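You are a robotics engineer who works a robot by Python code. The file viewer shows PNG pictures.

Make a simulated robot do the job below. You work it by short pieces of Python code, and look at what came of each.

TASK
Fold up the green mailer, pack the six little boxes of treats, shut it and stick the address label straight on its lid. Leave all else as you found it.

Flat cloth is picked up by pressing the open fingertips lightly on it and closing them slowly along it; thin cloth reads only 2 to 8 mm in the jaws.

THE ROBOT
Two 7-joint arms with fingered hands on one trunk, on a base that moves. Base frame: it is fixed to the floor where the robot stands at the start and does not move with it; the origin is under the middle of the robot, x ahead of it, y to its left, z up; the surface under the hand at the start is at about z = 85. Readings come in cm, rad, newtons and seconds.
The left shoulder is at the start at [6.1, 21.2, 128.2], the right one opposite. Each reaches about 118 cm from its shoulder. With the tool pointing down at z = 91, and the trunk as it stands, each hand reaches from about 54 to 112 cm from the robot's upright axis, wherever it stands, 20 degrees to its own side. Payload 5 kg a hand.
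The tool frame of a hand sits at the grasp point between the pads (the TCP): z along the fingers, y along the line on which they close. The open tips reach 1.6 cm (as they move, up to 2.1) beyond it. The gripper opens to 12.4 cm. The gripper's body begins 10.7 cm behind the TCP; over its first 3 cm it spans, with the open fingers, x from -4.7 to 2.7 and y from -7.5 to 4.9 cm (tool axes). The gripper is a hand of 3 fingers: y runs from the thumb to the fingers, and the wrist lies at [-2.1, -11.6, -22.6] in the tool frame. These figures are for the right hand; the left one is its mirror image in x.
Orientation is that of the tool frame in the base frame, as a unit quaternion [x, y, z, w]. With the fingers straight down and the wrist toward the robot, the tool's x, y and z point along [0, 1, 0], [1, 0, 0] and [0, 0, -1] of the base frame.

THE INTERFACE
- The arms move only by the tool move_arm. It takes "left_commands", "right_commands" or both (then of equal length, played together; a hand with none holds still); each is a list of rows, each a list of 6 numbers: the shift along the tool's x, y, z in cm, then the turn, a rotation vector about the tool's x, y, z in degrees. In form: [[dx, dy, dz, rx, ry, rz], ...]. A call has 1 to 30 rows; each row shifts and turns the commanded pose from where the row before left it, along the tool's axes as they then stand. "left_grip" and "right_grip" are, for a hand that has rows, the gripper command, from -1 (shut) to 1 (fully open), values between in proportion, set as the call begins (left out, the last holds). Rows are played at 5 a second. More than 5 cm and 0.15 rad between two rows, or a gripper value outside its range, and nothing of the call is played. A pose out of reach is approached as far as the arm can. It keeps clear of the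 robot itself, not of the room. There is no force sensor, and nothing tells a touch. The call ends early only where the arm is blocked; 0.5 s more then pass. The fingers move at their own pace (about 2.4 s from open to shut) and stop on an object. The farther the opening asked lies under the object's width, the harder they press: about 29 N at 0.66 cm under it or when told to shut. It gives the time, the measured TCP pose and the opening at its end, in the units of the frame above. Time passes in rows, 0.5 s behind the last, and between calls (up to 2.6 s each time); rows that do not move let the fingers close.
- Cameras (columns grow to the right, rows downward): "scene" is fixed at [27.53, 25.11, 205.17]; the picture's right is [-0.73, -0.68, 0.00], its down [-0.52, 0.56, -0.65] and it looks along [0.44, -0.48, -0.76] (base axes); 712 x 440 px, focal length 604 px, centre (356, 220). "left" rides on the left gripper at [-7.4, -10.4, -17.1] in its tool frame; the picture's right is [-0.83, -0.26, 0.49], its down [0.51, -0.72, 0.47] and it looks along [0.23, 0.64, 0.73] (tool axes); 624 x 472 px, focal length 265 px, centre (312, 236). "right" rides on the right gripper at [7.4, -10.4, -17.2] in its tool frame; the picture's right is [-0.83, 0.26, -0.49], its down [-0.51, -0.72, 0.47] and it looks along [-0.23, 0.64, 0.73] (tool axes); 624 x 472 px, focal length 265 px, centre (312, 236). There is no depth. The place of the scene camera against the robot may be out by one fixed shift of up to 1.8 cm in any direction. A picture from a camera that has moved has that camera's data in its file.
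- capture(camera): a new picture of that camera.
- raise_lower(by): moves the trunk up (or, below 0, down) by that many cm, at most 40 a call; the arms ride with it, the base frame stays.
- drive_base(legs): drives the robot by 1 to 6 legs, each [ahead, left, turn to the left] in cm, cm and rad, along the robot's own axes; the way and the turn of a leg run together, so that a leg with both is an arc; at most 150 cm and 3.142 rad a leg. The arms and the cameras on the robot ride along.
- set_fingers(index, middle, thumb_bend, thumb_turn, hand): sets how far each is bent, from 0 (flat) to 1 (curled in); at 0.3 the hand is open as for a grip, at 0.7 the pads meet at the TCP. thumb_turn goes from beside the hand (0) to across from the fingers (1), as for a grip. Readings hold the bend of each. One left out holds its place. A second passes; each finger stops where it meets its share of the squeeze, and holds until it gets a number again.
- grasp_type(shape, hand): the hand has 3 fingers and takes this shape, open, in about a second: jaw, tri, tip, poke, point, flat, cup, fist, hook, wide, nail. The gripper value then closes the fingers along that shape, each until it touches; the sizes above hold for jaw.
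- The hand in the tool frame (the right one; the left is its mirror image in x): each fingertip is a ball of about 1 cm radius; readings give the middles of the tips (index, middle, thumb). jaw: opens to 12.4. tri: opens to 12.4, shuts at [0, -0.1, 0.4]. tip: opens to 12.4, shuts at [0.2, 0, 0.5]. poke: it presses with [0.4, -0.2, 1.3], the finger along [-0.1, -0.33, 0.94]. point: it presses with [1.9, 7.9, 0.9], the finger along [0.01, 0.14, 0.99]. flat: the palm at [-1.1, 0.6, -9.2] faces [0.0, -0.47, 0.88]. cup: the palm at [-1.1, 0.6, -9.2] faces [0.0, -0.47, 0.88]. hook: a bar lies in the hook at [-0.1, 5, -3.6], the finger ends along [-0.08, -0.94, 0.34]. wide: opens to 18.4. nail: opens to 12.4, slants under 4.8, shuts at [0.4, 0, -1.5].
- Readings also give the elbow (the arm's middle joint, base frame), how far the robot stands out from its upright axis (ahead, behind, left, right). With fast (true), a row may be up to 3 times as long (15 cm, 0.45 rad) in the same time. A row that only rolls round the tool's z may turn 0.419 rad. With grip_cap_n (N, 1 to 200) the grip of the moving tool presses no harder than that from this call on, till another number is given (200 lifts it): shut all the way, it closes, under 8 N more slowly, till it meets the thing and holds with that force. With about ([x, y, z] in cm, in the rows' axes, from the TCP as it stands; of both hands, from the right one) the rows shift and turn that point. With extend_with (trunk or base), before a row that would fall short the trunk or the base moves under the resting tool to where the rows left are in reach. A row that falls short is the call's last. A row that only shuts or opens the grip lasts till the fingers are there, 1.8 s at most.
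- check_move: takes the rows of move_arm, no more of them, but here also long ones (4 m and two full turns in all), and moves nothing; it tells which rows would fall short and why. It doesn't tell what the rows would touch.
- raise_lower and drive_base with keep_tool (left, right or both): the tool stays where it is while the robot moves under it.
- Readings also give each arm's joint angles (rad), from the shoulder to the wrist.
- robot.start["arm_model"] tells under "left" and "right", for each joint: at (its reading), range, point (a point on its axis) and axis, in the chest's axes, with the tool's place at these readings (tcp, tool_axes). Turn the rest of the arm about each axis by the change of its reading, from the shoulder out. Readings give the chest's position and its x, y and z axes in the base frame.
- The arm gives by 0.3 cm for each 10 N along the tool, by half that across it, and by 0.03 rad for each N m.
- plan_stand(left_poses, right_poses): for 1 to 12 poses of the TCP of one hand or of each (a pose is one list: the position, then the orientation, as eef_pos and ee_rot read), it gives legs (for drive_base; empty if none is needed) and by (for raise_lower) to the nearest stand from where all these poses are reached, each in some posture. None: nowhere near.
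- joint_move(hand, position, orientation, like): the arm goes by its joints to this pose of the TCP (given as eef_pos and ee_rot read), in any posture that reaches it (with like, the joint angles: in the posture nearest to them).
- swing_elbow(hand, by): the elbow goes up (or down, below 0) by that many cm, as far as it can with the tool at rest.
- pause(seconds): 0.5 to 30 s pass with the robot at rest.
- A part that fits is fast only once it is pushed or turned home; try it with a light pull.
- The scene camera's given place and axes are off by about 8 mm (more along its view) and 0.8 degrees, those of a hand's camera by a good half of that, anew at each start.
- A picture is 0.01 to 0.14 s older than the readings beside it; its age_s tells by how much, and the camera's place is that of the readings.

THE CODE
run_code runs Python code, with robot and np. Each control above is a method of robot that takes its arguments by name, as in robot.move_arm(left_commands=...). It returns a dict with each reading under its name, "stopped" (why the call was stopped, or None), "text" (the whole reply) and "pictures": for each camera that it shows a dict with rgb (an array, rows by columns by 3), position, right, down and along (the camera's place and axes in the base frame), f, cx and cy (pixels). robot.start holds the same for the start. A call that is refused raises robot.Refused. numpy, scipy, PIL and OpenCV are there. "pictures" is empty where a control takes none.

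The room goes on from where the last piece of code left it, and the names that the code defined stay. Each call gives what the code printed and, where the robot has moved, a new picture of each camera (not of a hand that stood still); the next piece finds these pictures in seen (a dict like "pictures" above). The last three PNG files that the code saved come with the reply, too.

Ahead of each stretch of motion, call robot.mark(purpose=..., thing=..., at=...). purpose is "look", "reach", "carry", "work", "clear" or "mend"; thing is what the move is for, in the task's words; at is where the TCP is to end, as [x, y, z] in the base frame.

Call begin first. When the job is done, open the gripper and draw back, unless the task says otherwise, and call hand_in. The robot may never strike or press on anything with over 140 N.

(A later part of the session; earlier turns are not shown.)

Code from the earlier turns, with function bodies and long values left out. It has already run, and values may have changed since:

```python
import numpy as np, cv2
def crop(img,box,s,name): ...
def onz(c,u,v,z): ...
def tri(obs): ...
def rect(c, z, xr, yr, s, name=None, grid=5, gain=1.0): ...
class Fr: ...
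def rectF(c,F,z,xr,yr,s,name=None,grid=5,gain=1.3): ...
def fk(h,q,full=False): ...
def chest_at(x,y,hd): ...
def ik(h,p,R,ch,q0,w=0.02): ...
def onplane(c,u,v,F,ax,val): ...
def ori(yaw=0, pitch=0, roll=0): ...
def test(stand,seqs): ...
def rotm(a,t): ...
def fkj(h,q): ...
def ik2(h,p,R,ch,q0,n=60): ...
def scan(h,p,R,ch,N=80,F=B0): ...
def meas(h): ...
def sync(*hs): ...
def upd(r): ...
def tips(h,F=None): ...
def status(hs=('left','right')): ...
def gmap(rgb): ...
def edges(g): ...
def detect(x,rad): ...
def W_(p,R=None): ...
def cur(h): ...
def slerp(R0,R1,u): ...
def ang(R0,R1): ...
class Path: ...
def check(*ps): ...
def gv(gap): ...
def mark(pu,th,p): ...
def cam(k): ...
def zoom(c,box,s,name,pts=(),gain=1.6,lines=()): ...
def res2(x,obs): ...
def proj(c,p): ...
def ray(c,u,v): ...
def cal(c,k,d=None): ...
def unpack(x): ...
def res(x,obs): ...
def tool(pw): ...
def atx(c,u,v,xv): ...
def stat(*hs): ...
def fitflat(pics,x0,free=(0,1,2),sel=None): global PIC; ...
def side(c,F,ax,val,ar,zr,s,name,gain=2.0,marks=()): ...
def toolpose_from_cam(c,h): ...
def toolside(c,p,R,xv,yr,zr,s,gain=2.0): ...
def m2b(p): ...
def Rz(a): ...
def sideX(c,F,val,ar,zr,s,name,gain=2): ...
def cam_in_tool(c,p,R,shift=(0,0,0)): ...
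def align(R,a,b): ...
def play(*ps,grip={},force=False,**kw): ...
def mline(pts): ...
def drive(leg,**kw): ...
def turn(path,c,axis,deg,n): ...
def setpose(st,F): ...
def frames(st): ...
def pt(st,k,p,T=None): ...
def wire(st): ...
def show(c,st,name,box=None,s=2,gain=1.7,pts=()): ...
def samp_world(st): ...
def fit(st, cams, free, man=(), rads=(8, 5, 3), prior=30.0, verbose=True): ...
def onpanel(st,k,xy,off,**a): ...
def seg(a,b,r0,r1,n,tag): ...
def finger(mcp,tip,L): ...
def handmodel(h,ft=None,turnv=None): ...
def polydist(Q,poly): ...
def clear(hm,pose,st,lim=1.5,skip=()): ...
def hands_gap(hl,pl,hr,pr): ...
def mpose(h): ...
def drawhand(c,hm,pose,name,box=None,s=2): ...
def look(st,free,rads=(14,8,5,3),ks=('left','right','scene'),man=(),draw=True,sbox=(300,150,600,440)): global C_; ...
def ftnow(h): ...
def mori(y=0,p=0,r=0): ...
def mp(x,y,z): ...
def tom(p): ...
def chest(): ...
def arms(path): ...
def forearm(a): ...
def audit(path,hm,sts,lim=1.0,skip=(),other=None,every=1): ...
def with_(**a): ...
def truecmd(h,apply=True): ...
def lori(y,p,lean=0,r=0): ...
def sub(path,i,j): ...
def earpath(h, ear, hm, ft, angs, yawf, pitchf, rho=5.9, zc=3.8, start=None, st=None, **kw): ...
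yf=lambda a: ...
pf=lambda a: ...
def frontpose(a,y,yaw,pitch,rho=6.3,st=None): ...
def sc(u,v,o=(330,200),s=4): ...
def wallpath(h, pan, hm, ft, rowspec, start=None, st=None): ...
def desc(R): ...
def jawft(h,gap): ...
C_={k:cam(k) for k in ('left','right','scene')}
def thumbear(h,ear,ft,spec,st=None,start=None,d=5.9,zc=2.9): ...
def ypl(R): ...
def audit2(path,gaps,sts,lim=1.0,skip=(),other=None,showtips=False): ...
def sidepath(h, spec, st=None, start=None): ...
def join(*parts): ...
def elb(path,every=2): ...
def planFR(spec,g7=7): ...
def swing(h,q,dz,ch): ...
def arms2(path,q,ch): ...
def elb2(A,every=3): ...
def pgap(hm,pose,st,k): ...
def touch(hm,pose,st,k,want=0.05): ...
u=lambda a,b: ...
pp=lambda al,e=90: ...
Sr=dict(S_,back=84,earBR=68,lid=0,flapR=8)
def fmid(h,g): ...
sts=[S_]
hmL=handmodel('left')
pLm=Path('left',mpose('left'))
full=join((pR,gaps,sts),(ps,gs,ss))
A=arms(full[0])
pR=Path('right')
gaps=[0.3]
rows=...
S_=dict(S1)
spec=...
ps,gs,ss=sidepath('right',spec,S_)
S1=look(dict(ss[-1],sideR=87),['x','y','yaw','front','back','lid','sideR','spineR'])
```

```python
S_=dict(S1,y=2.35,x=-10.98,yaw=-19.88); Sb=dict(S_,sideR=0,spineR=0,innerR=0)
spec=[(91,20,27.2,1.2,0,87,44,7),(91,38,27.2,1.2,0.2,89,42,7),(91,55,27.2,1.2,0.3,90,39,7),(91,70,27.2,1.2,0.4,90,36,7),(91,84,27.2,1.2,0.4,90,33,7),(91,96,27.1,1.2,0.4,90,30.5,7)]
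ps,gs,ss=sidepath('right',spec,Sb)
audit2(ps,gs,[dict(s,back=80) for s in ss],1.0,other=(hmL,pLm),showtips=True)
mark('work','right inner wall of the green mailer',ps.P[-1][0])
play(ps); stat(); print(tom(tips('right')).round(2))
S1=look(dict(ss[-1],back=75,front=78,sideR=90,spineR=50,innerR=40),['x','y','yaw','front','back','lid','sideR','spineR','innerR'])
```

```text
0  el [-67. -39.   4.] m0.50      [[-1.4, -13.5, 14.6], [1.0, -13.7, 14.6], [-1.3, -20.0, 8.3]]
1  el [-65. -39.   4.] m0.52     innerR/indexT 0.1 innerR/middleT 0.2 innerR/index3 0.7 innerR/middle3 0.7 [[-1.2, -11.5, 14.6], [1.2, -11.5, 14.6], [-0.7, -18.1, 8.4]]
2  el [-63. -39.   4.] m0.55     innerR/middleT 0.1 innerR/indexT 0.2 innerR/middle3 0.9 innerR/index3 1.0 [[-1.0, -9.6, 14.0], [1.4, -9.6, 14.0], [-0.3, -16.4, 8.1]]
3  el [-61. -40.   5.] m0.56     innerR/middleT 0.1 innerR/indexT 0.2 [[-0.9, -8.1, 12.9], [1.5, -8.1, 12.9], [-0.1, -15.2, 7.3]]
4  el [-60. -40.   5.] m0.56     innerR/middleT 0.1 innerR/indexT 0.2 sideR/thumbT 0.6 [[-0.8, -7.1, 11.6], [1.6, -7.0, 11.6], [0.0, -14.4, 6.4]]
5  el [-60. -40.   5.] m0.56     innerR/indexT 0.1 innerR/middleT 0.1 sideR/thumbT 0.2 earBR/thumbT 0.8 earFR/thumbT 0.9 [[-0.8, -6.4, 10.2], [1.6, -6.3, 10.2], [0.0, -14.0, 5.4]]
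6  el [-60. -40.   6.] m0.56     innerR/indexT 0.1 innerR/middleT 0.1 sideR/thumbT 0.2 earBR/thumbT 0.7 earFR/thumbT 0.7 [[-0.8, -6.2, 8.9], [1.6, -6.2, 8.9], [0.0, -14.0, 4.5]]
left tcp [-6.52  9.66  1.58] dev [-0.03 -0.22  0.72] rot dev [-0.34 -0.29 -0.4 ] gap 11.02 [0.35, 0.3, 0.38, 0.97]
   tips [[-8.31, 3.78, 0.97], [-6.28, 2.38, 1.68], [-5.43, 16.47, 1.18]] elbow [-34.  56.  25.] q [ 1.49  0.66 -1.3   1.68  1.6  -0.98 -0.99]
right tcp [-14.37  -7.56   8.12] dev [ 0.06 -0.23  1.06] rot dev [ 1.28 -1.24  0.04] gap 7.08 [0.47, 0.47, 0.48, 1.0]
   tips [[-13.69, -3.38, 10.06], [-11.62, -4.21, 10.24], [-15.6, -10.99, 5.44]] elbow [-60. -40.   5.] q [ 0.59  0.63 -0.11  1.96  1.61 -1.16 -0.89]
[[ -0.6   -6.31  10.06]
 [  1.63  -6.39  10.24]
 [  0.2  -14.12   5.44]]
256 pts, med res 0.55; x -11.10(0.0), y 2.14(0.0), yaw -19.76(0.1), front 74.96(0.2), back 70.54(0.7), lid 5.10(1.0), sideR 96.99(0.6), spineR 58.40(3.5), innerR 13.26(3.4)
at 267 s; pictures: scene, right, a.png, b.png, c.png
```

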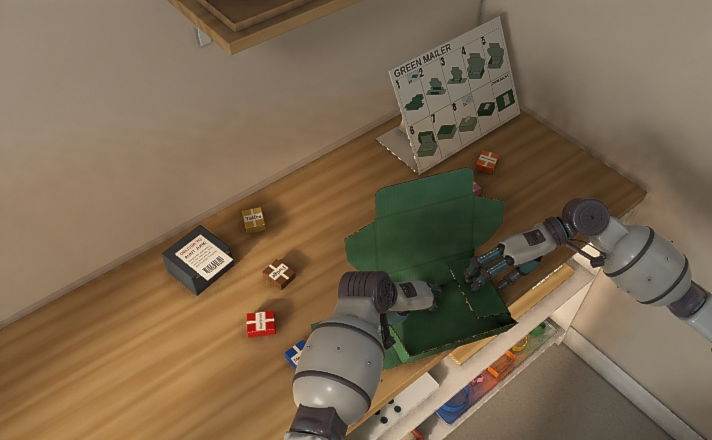

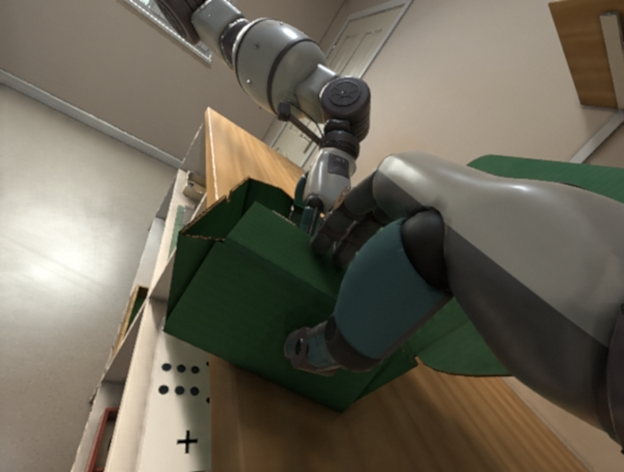

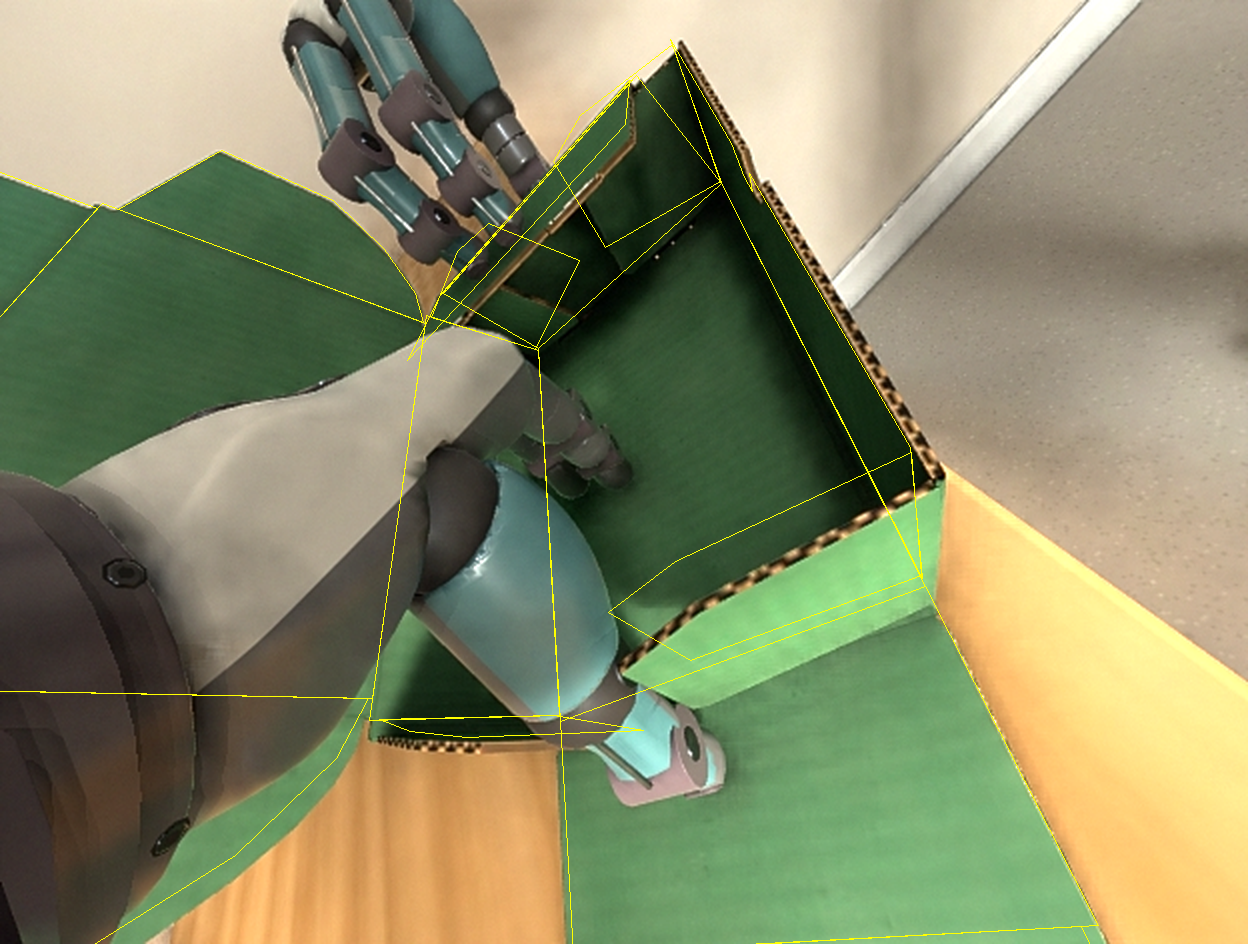

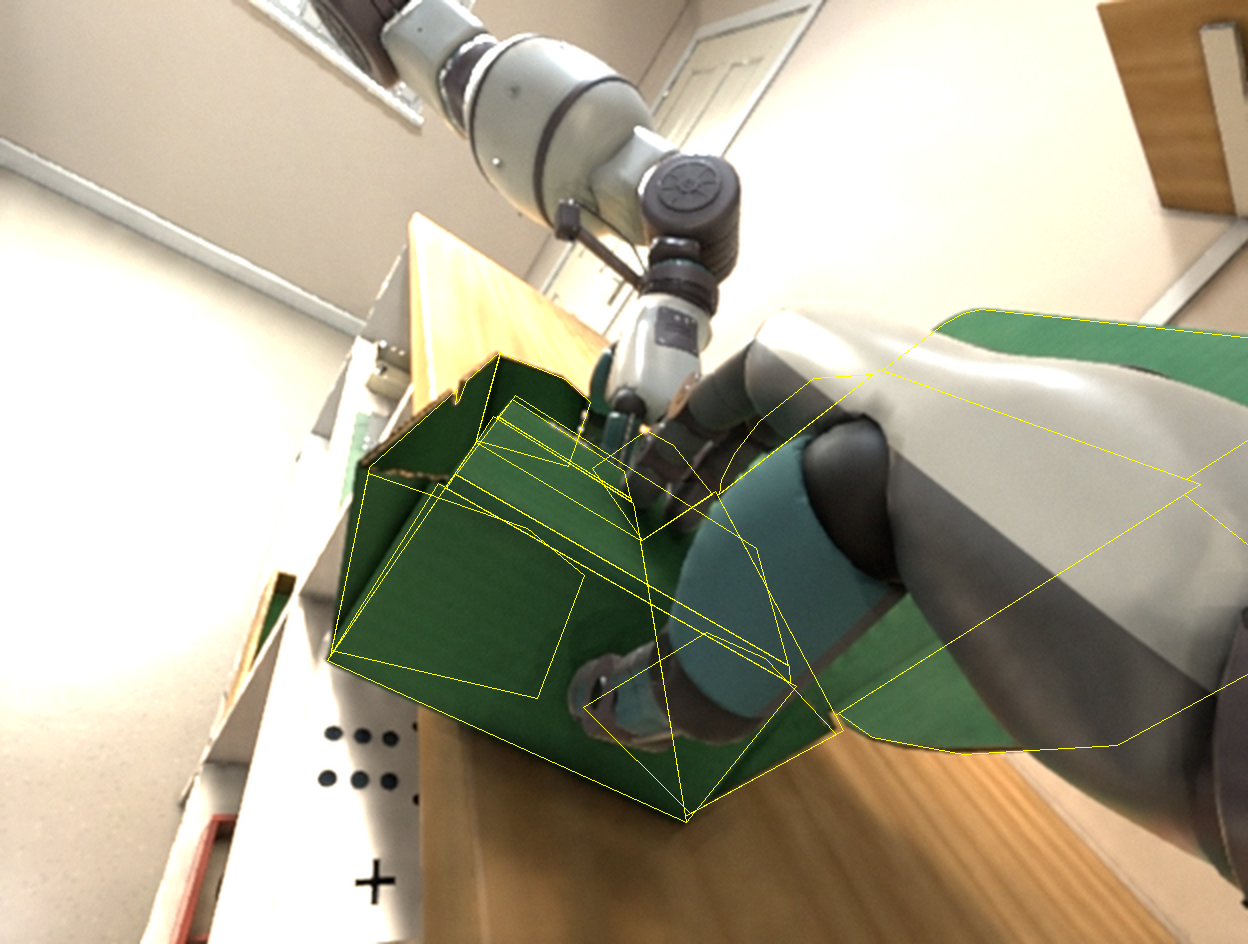

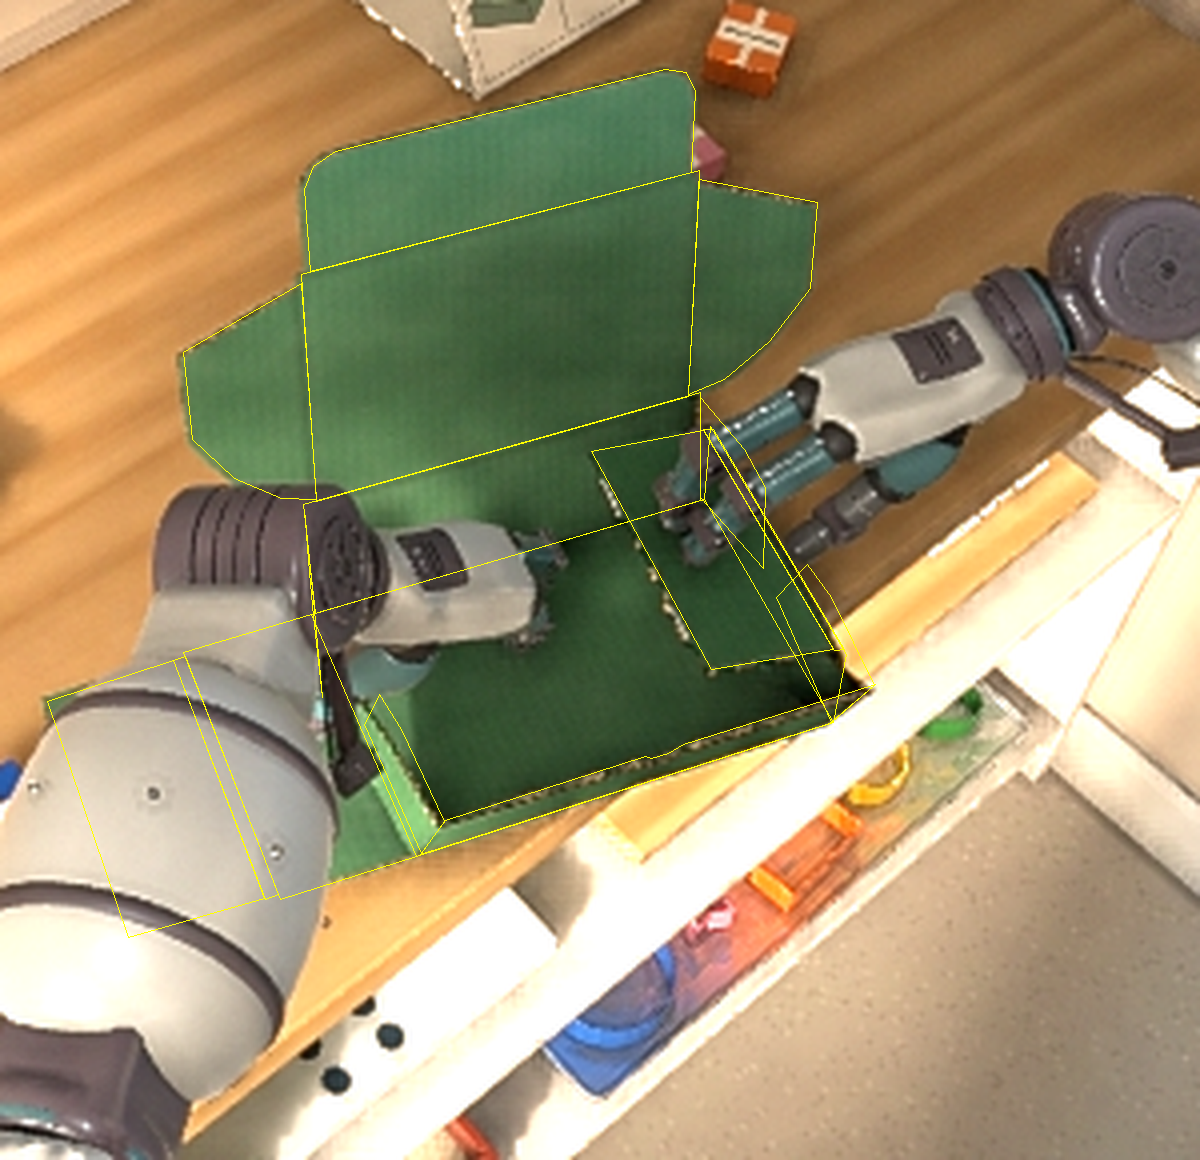

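```python
S_=dict(S1,earBR=128,earFR=106,earFL=72,earBL=68,x=-11.03,y=2.3,yaw=-19.85)
zoom(C_['left'],(190,20,380,200),6,'a.png',gain=3.0)
ppL=lambda al,e=90: pt(dict(S_,back=al,earBL=e),'earBL',(8.15+3.5,12.5+5.3))
print(tom(ppL(70)).round(2), tom(cur('left')[0]).round(2), ypl(cur('left')[1]))
pL=Path('left'); t0=tom(pL.P[0][0]); R0=pL.P[0][1]; R1=lori(-90,2,13); e=tom(ppL(70.5))
pL.wait(2)
for q,u_ in [((t0[0],t0[1]+0.2,2.3),0.1),((t0[0]+0.2,11.0,3.6),0.35),((t0[0]+1.0,12.9,4.7),0.6),((e[0]-0.7,13.5,5.2),0.85),((e[0],13.4,e[2]),1)]: pL.to(mp(*q),slerp(R0,R1,u_),n=1)
pL.wait(2).to(ppL(70.5),n=3).wait(2)
gl=[max(0.3,min(12.4,12.4-1.0*(i-2))) for i in range(len(pL.P))]
hmR=handmodel('right'); audit2(pL,gl,[S_]*10+[dict(S_,earBL=80)]*2+[dict(S_,earBL=90)],1.0,skip=('base','sideL'),other=(hmR,Path('right',mpose('right'))),showtips=True)
```

```text
[ 4.37 12.5   5.2 ] [1.7  8.67 0.86] (np.float64(-80.9), np.float64(1.3), np.float64(11.9))
0  el [-35.  56.  25.] m0.84  tab thumbT -0.6   earFL/thumb2 0.2 earFL/thumb3 0.2 earBL/thumb3 0.3 earBL/thumb2 0.4 earFL/thumb1 0.6 [[2.0, 1.5, 0.5], [4.5, 1.8, 0.9], [0.5, 15.7, 0.4]]
1  el [-35.  56.  25.] m0.84  tab thumbT -0.6   earFL/thumb2 0.2 earFL/thumb3 0.2 earBL/thumb3 0.3 earBL/thumb2 0.4 earFL/thumb1 0.6 [[2.0, 1.5, 0.5], [4.5, 1.8, 0.9], [0.5, 15.7, 0.4]]
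2  el [-35.  56.  25.] m0.84  tab thumbT -0.6   earFL/thumb2 0.2 earFL/thumb3 0.2 earBL/thumb3 0.3 earBL/thumb2 0.4 earFL/thumb1 0.6 [[2.0, 1.5, 0.5], [4.5, 1.8, 0.9], [0.5, 15.7, 0.4]]
3  el [-35.  57.  26.] m0.84  tab thumbT 0.8   earBL/thumb3 -0.0 earBL/thumbT 0.0 earBL/thumb2 0.7 earFL/thumb2 0.7 earFL/thumb3 0.7 earFL/thumb1 0.9 earFL/thumbT 0.9 [[1.8, 2.2, 1.9], [4.3, 2.5, 2.3], [0.7, 15.5, 1.9]]
4  el [-35.  57.  26.] m0.86     earBL/thumbT 0.7 earBL/thumb3 1.0 [[1.7, 4.8, 3.2], [4.2, 5.0, 3.6], [1.3, 17.1, 3.2]]
5  el [-35.  57.  27.] m0.91      [[2.2, 7.2, 4.3], [4.7, 7.3, 4.7], [2.4, 18.6, 4.2]]
6  el [-34.  57.  27.] m0.88      [[2.9, 8.3, 4.8], [5.4, 8.3, 5.3], [3.6, 18.7, 4.7]]
7  el [-34.  56.  27.] m0.87      [[3.5, 8.7, 4.7], [5.9, 8.7, 5.2], [4.4, 18.1, 4.7]]
8  el [-34.  56.  27.] m0.87      [[3.5, 9.2, 4.7], [5.9, 9.2, 5.2], [4.4, 17.6, 4.7]]
9  el [-34.  56.  27.] m0.87      [[3.6, 9.7, 4.7], [5.9, 9.7, 5.2], [4.4, 17.1, 4.7]]
10  el [-34.  56.  27.] m0.87      [[3.6, 9.9, 4.6], [6.0, 9.9, 5.2], [4.4, 16.3, 4.7]]
11  el [-33.  56.  27.] m0.87     earBL/thumbT 1.0 [[3.6, 10.1, 4.6], [6.0, 10.1, 5.1], [4.4, 15.5, 4.7]]
12  el [-33.  56.  27.] m0.87      [[3.6, 10.3, 4.6], [6.0, 10.3, 5.1], [4.4, 14.8, 4.7]]
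13  el [-33.  56.  27.] m0.87     earBL/indexT 0.6 earBL/middleT 0.6 earBL/thumbT 0.6 [[3.6, 10.8, 4.6], [6.0, 10.8, 5.1], [4.4, 14.3, 4.7]]
14  el [-33.  56.  27.] m0.87     earBL/indexT 0.1 earBL/middleT 0.1 earBL/thumbT 0.2 earBL/index3 0.7 earBL/middle3 0.9 [[3.6, 11.3, 4.5], [6.0, 11.3, 5.1], [4.4, 13.8, 4.7]]
at 267 s; pictures: a.png
```

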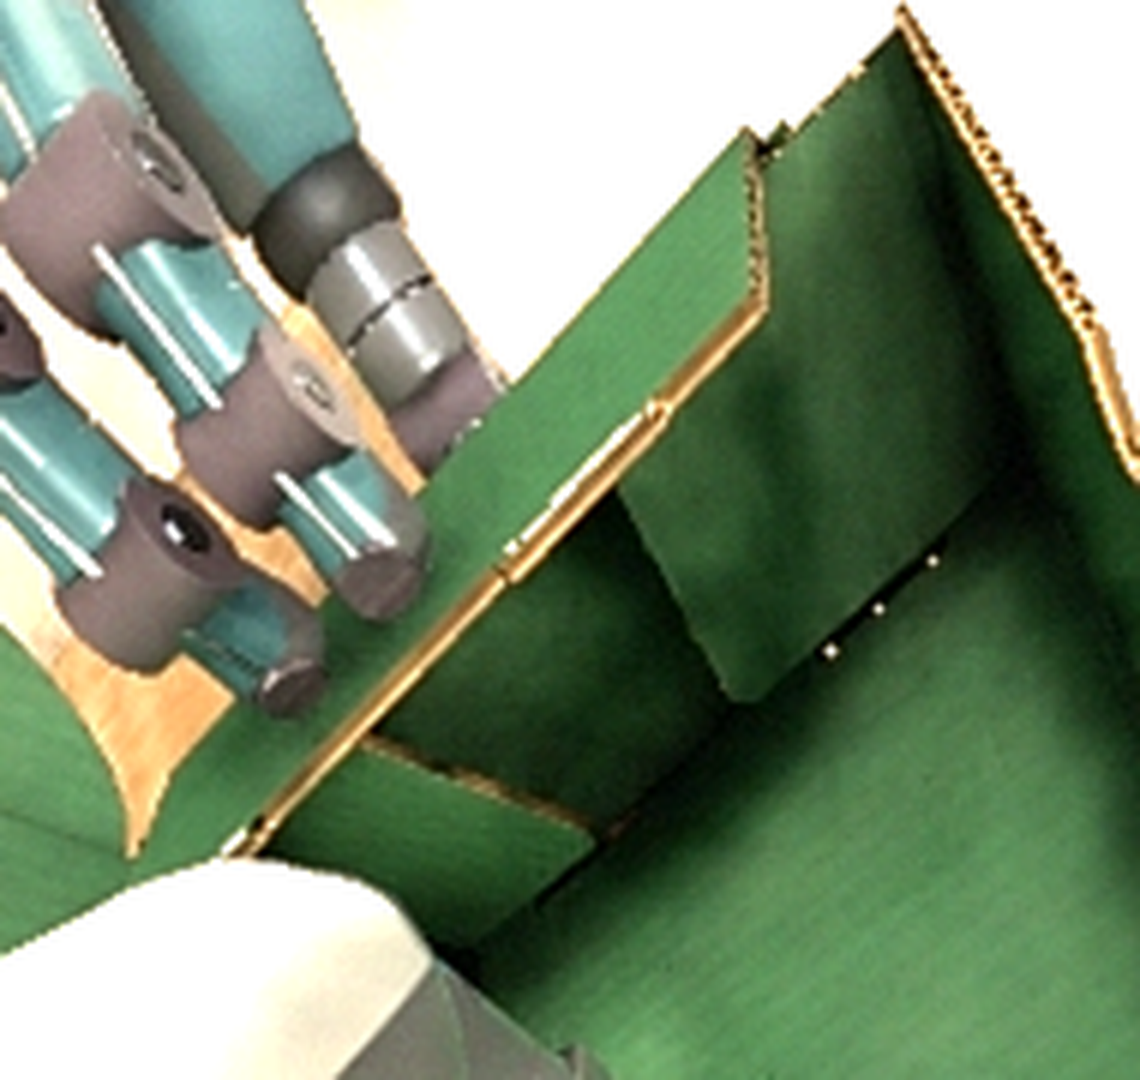

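```python
pR=Path('right').by([0,0,0.72],n=2)
mark('mend','right inner wall of the green mailer',pR.P[-1][0]); play(pR)
pL2=sub(pL,2,len(pL)).wait(2)
mark('mend','back left ear of the green mailer',pL2.P[-1][0]); play(pL2,grip={'left':-1}); stat(); print(tom(tips('left')).round(2),tom(tips('right')).round(2))
S1=look(dict(S_,earBL=90),['x','y','yaw','front','back','lid','sideR','spineR','innerR'])
```

```text
left tcp [-2.6  12.49  5.25] dev [ 0.12 -0.1   0.08] rot dev [-0.22 -0.26 -0.08] gap 2.37 [0.66, 0.63, 0.6, 1.0]
   tips [[-3.88, 11.22, 4.63], [-1.86, 10.03, 5.18], [-1.67, 14.86, 4.75]] elbow [-33.  56.  27.] q [ 1.54  0.64 -1.24  1.55  1.77 -1.13 -1.28]
right tcp [-14.15  -7.11   8.15] dev [0.28 0.22 0.37] rot dev [ 0.49 -0.69  0.05] gap 6.96 [0.48, 0.47, 0.48, 1.0]
   tips [[-13.5, -3.05, 9.89], [-11.4, -3.7, 10.05], [-15.4, -10.58, 5.53]] elbow [-59. -40.   6.] q [ 0.6   0.63 -0.12  1.96  1.59 -1.16 -0.86]
[[ 3.7  10.82  4.63]
 [ 6.   10.39  5.18]
 [ 4.54 15.    4.75]] [[ -0.51  -5.87   9.89]
 [  1.69  -5.77  10.05]
 [  0.26 -13.6    5.53]]
276 pts, med res 0.50; x -10.60(0.0), y 2.51(0.0), yaw -21.23(0.1), front 76.77(0.3), back 72.05(0.6), lid 4.14(0.9), sideR 96.92(0.5), spineR 51.22(3.8), innerR 7.86(18.1)
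at 273 s; pictures: scene, left, a.png, b.png, c.png
```

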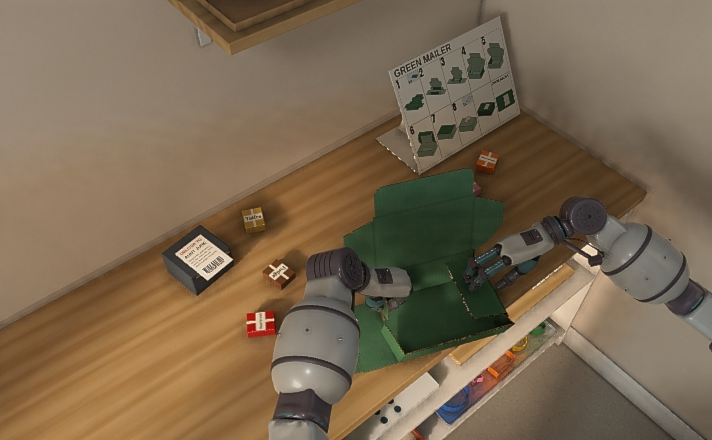

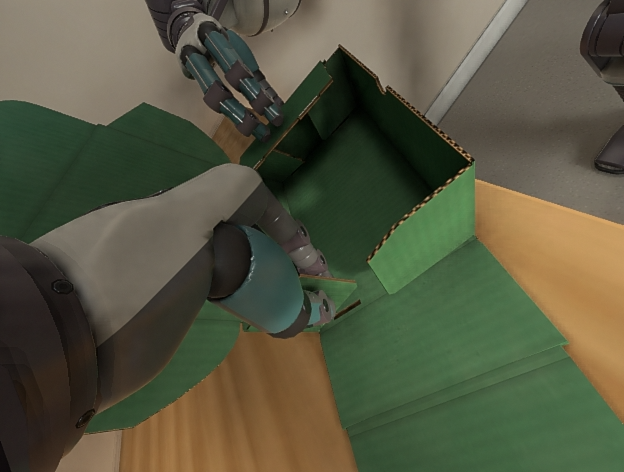

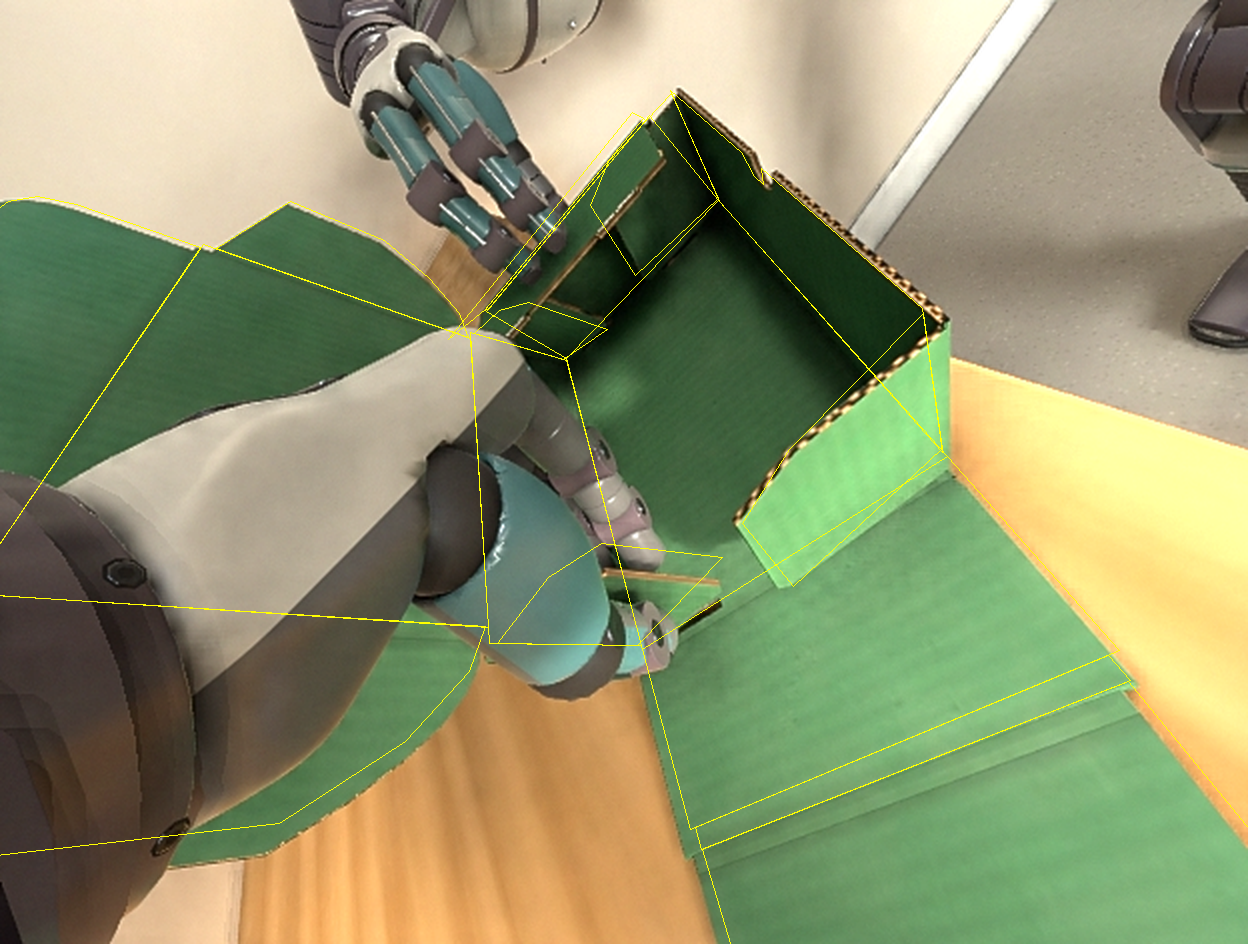

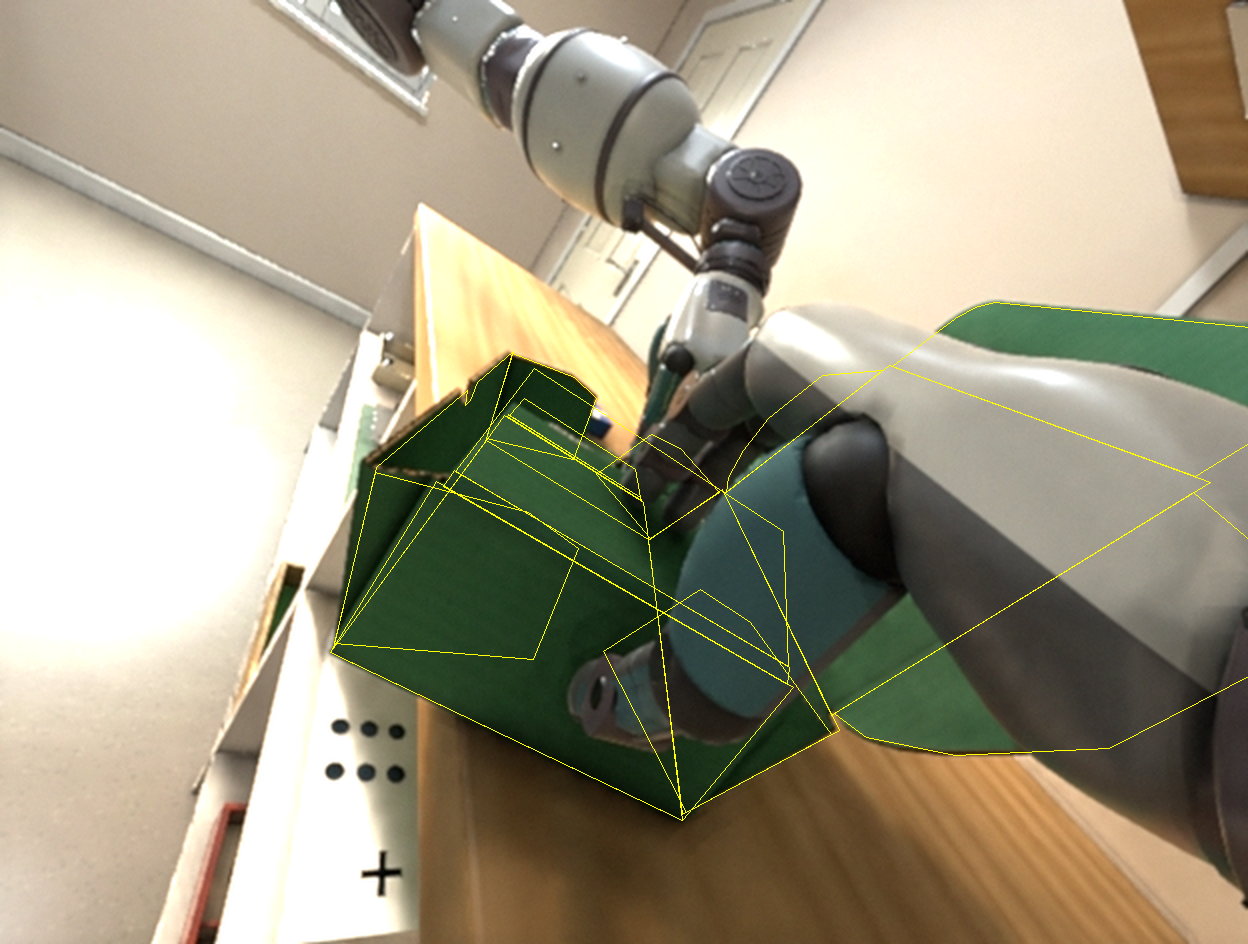

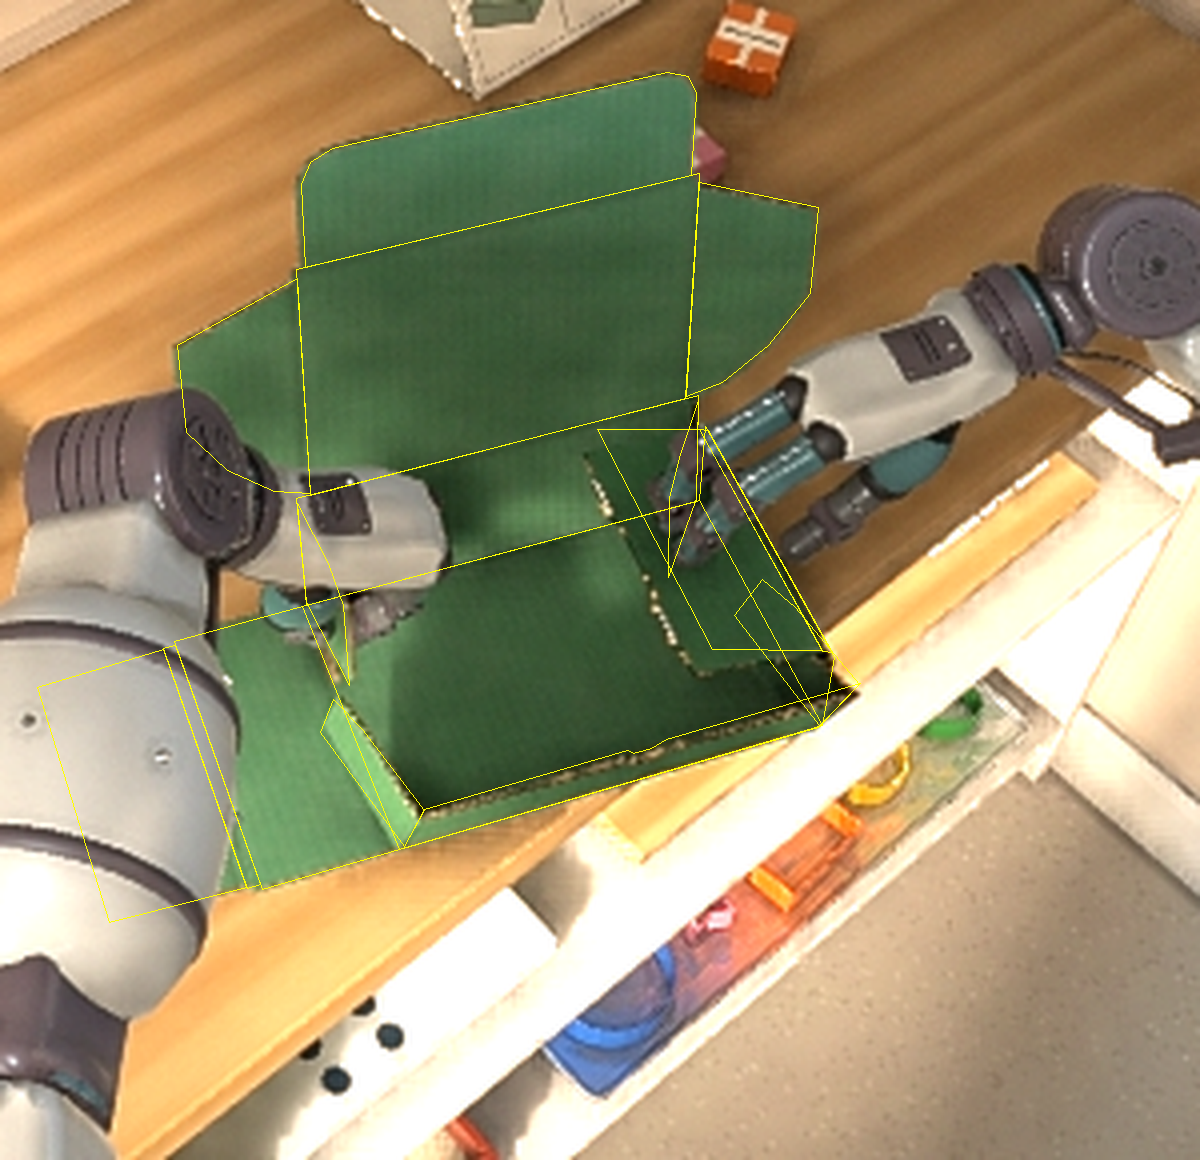

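```python
S_=dict(S1,x=-10.68,y=2.65,yaw=-21.0,spineR=60,innerR=14,back=71)
print(tom(cur('left')[0]).round(2),tom(tips('right')).round(2),ypl(cur('right')[1]))
pL=Path('left'); p0,R0=pL.P[0]; c0=mp(8.15,12.5,0.1); ay=Rz(S_['yaw'])@[0,-1,0]
for i,(a,dz) in enumerate([(5,0),(10,0),(15,0),(19,-0.1),(20,-0.35)]):
    Q=rotm(ay,np.radians(a)); pL.to(c0+Q@(p0-c0)+[0,0,dz],R0,n=1)
print([tom(p).round(2).tolist() for p,R in pL.P])
print(clear(handmodel('left',jawft('left',0.3),1.0),pL.P[-1],dict(S_,back=90,earBL=90),2))
mark('mend','back wall of the green mailer',pL.P[-1][0]); play(pL); stat()
S1=look(dict(S_,back=88,earBR=105),['x','y','yaw','front','back','lid','sideR'])
```

```text
[ 3.87 12.13  5.17] [[ -0.59  -6.33   9.89]
 [  1.61  -6.19  10.05]
 [  0.33 -14.05   5.53]] (np.float64(91.1), np.float64(30.5), np.float64(0.0))
[[3.87, 12.13, 5.17], [3.44, 12.13, 4.78], [3.05, 12.13, 4.35], [2.7, 12.13, 3.89], [2.45, 12.13, 3.4], [2.39, 12.13, 3.05]]
earBL/thumbT -0.3 earBL/middleT 0.4 earBL/indexT 0.5 earBL/thumb3 0.7 earBL/index3 1.0 base/indexT 1.2 earBL/middle3 1.2 sideL/thumbT 1.4
left tcp [-3.68 12.91  4.23] dev [ 0.42 -0.21  1.18] rot dev [-0.68 -1.    0.25] gap 0.0 [0.7, 0.71, 0.69, 1.0]
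   tips [[-4.53, 12.74, 3.57], [-2.38, 11.91, 4.28], [-3.12, 13.95, 3.88]] elbow [-34.  57.  26.] q [ 1.51  0.67 -1.24  1.58  1.75 -1.1  -1.28]
right tcp [-14.38  -7.26   8.25] dev [0.05 0.07 0.47] rot dev [ 0.6  -0.76  0.27] gap 6.79 [0.48, 0.49, 0.48, 1.0]
   tips [[-13.75, -3.19, 10.0], [-11.56, -4.12, 10.05], [-15.62, -10.73, 5.62]] elbow [-59. -41.   5.] q [ 0.6   0.63 -0.12  1.96  1.6  -1.17 -0.87]
302 pts, med res 0.51; x -10.82(0.0), y 2.40(0.0), yaw -20.52(0.1), front 75.25(0.2), back 83.22(0.5), lid 2.52(0.7), sideR 93.72(0.4)
at 275 s; pictures: scene, left, a.png, b.png, c.png
```

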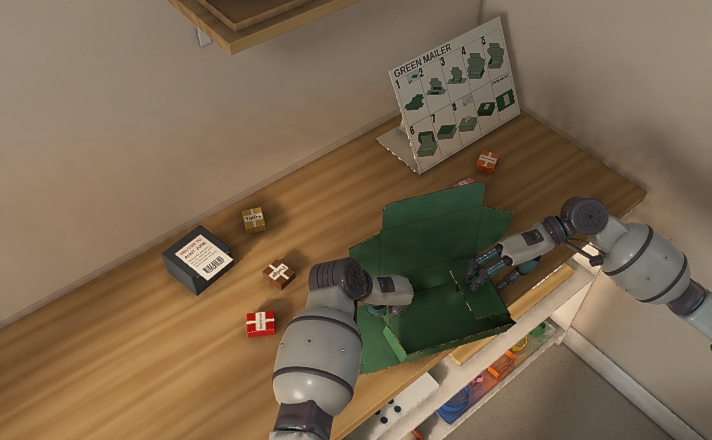

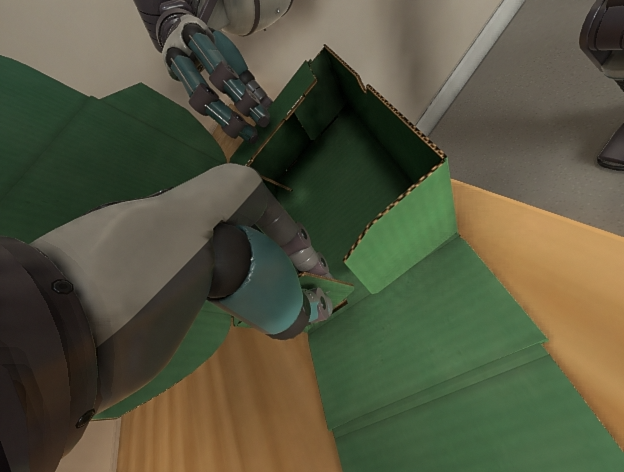

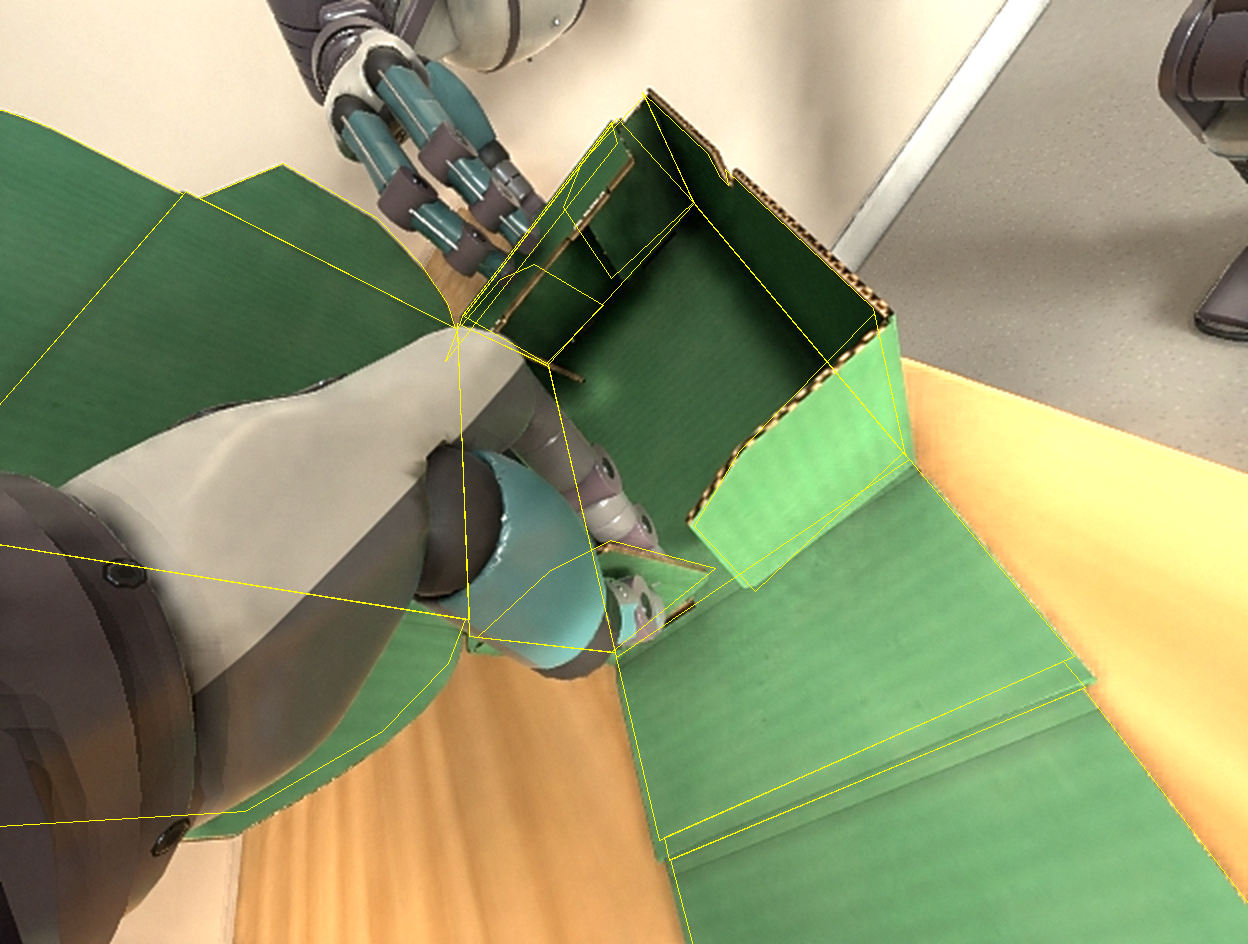

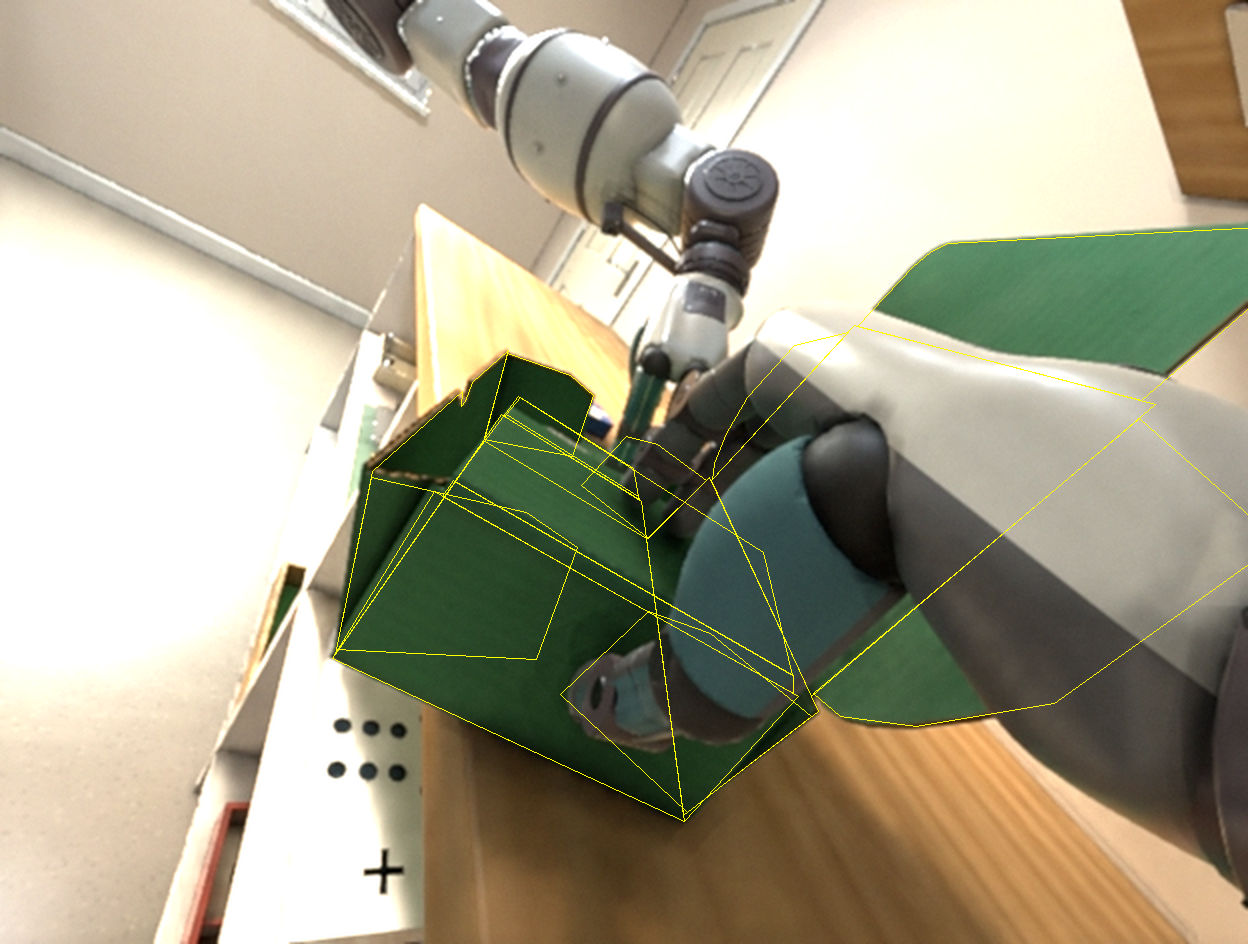

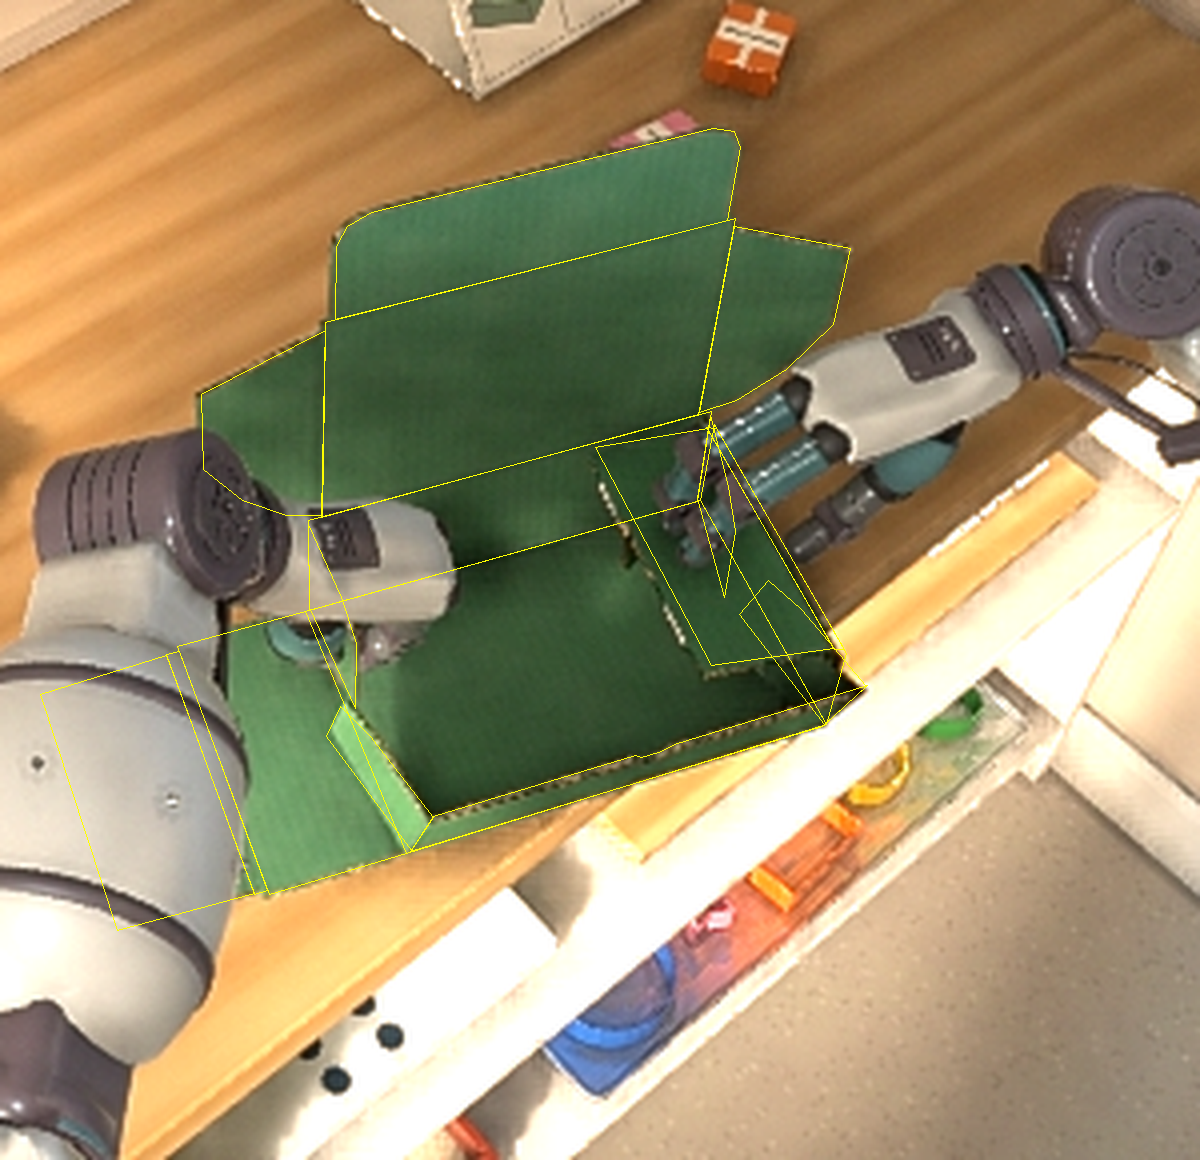

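```python
S_=dict(S1); Rm=Rz(S_['yaw'])
pR=Path('right'); p0,R0=pR.P[0]
pR.to(p0+Rm@[0,-0.4,0.6],n=1).to(p0+Rm@[0,-1.0,1.2],n=1).to(p0+Rm@[0,-1.55,1.65],n=1).wait(2)
pL=Path('left').by([0,0,0.35],n=2)
mark('mend','right side wall of the green mailer',pR.P[-1][0]); play(pL,pR); stat(); print(tom(tips('right')).round(2))
S1=look(dict(S_,back=89,earBR=95,earFR=95,sideR=87,spineR=58,innerR=14),['x','y','yaw','front','back','lid','sideR'])
zoom(C_['left'],(190,20,380,220),5,'a.png',gain=3.0)
```

```text
left tcp [-4.05 13.08  3.61] dev [ 0.05 -0.04  0.21] rot dev [-0.37 -0.35  0.13] gap 0.0 [0.7, 0.71, 0.69, 1.0]
   tips [[-4.9, 12.92, 2.95], [-2.84, 11.94, 3.64], [-3.58, 14.13, 3.32]] elbow [-34.  57.  26.] q [ 1.5   0.67 -1.24  1.58  1.75 -1.11 -1.27]
right tcp [-14.84  -8.7    9.53] dev [0.13 0.08 0.1 ] rot dev [ 0.05 -0.42  0.1 ] gap 6.92 [0.48, 0.47, 0.48, 1.0]
   tips [[-14.19, -4.62, 11.24], [-12.04, -5.23, 11.44], [-16.1, -12.19, 6.94]] elbow [-59. -42.   6.] q [ 0.6   0.66 -0.1   1.98  1.62 -1.19 -0.84]
[[ -0.69  -7.75  11.24]
 [  1.53  -7.58  11.44]
 [  0.16 -15.52   6.94]]
277 pts, med res 0.64; x -10.88(0.0), y 2.40(0.0), yaw -20.72(0.1), front 74.44(0.2), back 85.72(0.8), lid 9.90(1.1), sideR 86.99(0.4)
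at 276 s; pictures: scene, right, left, b.png, c.png, a.png
```

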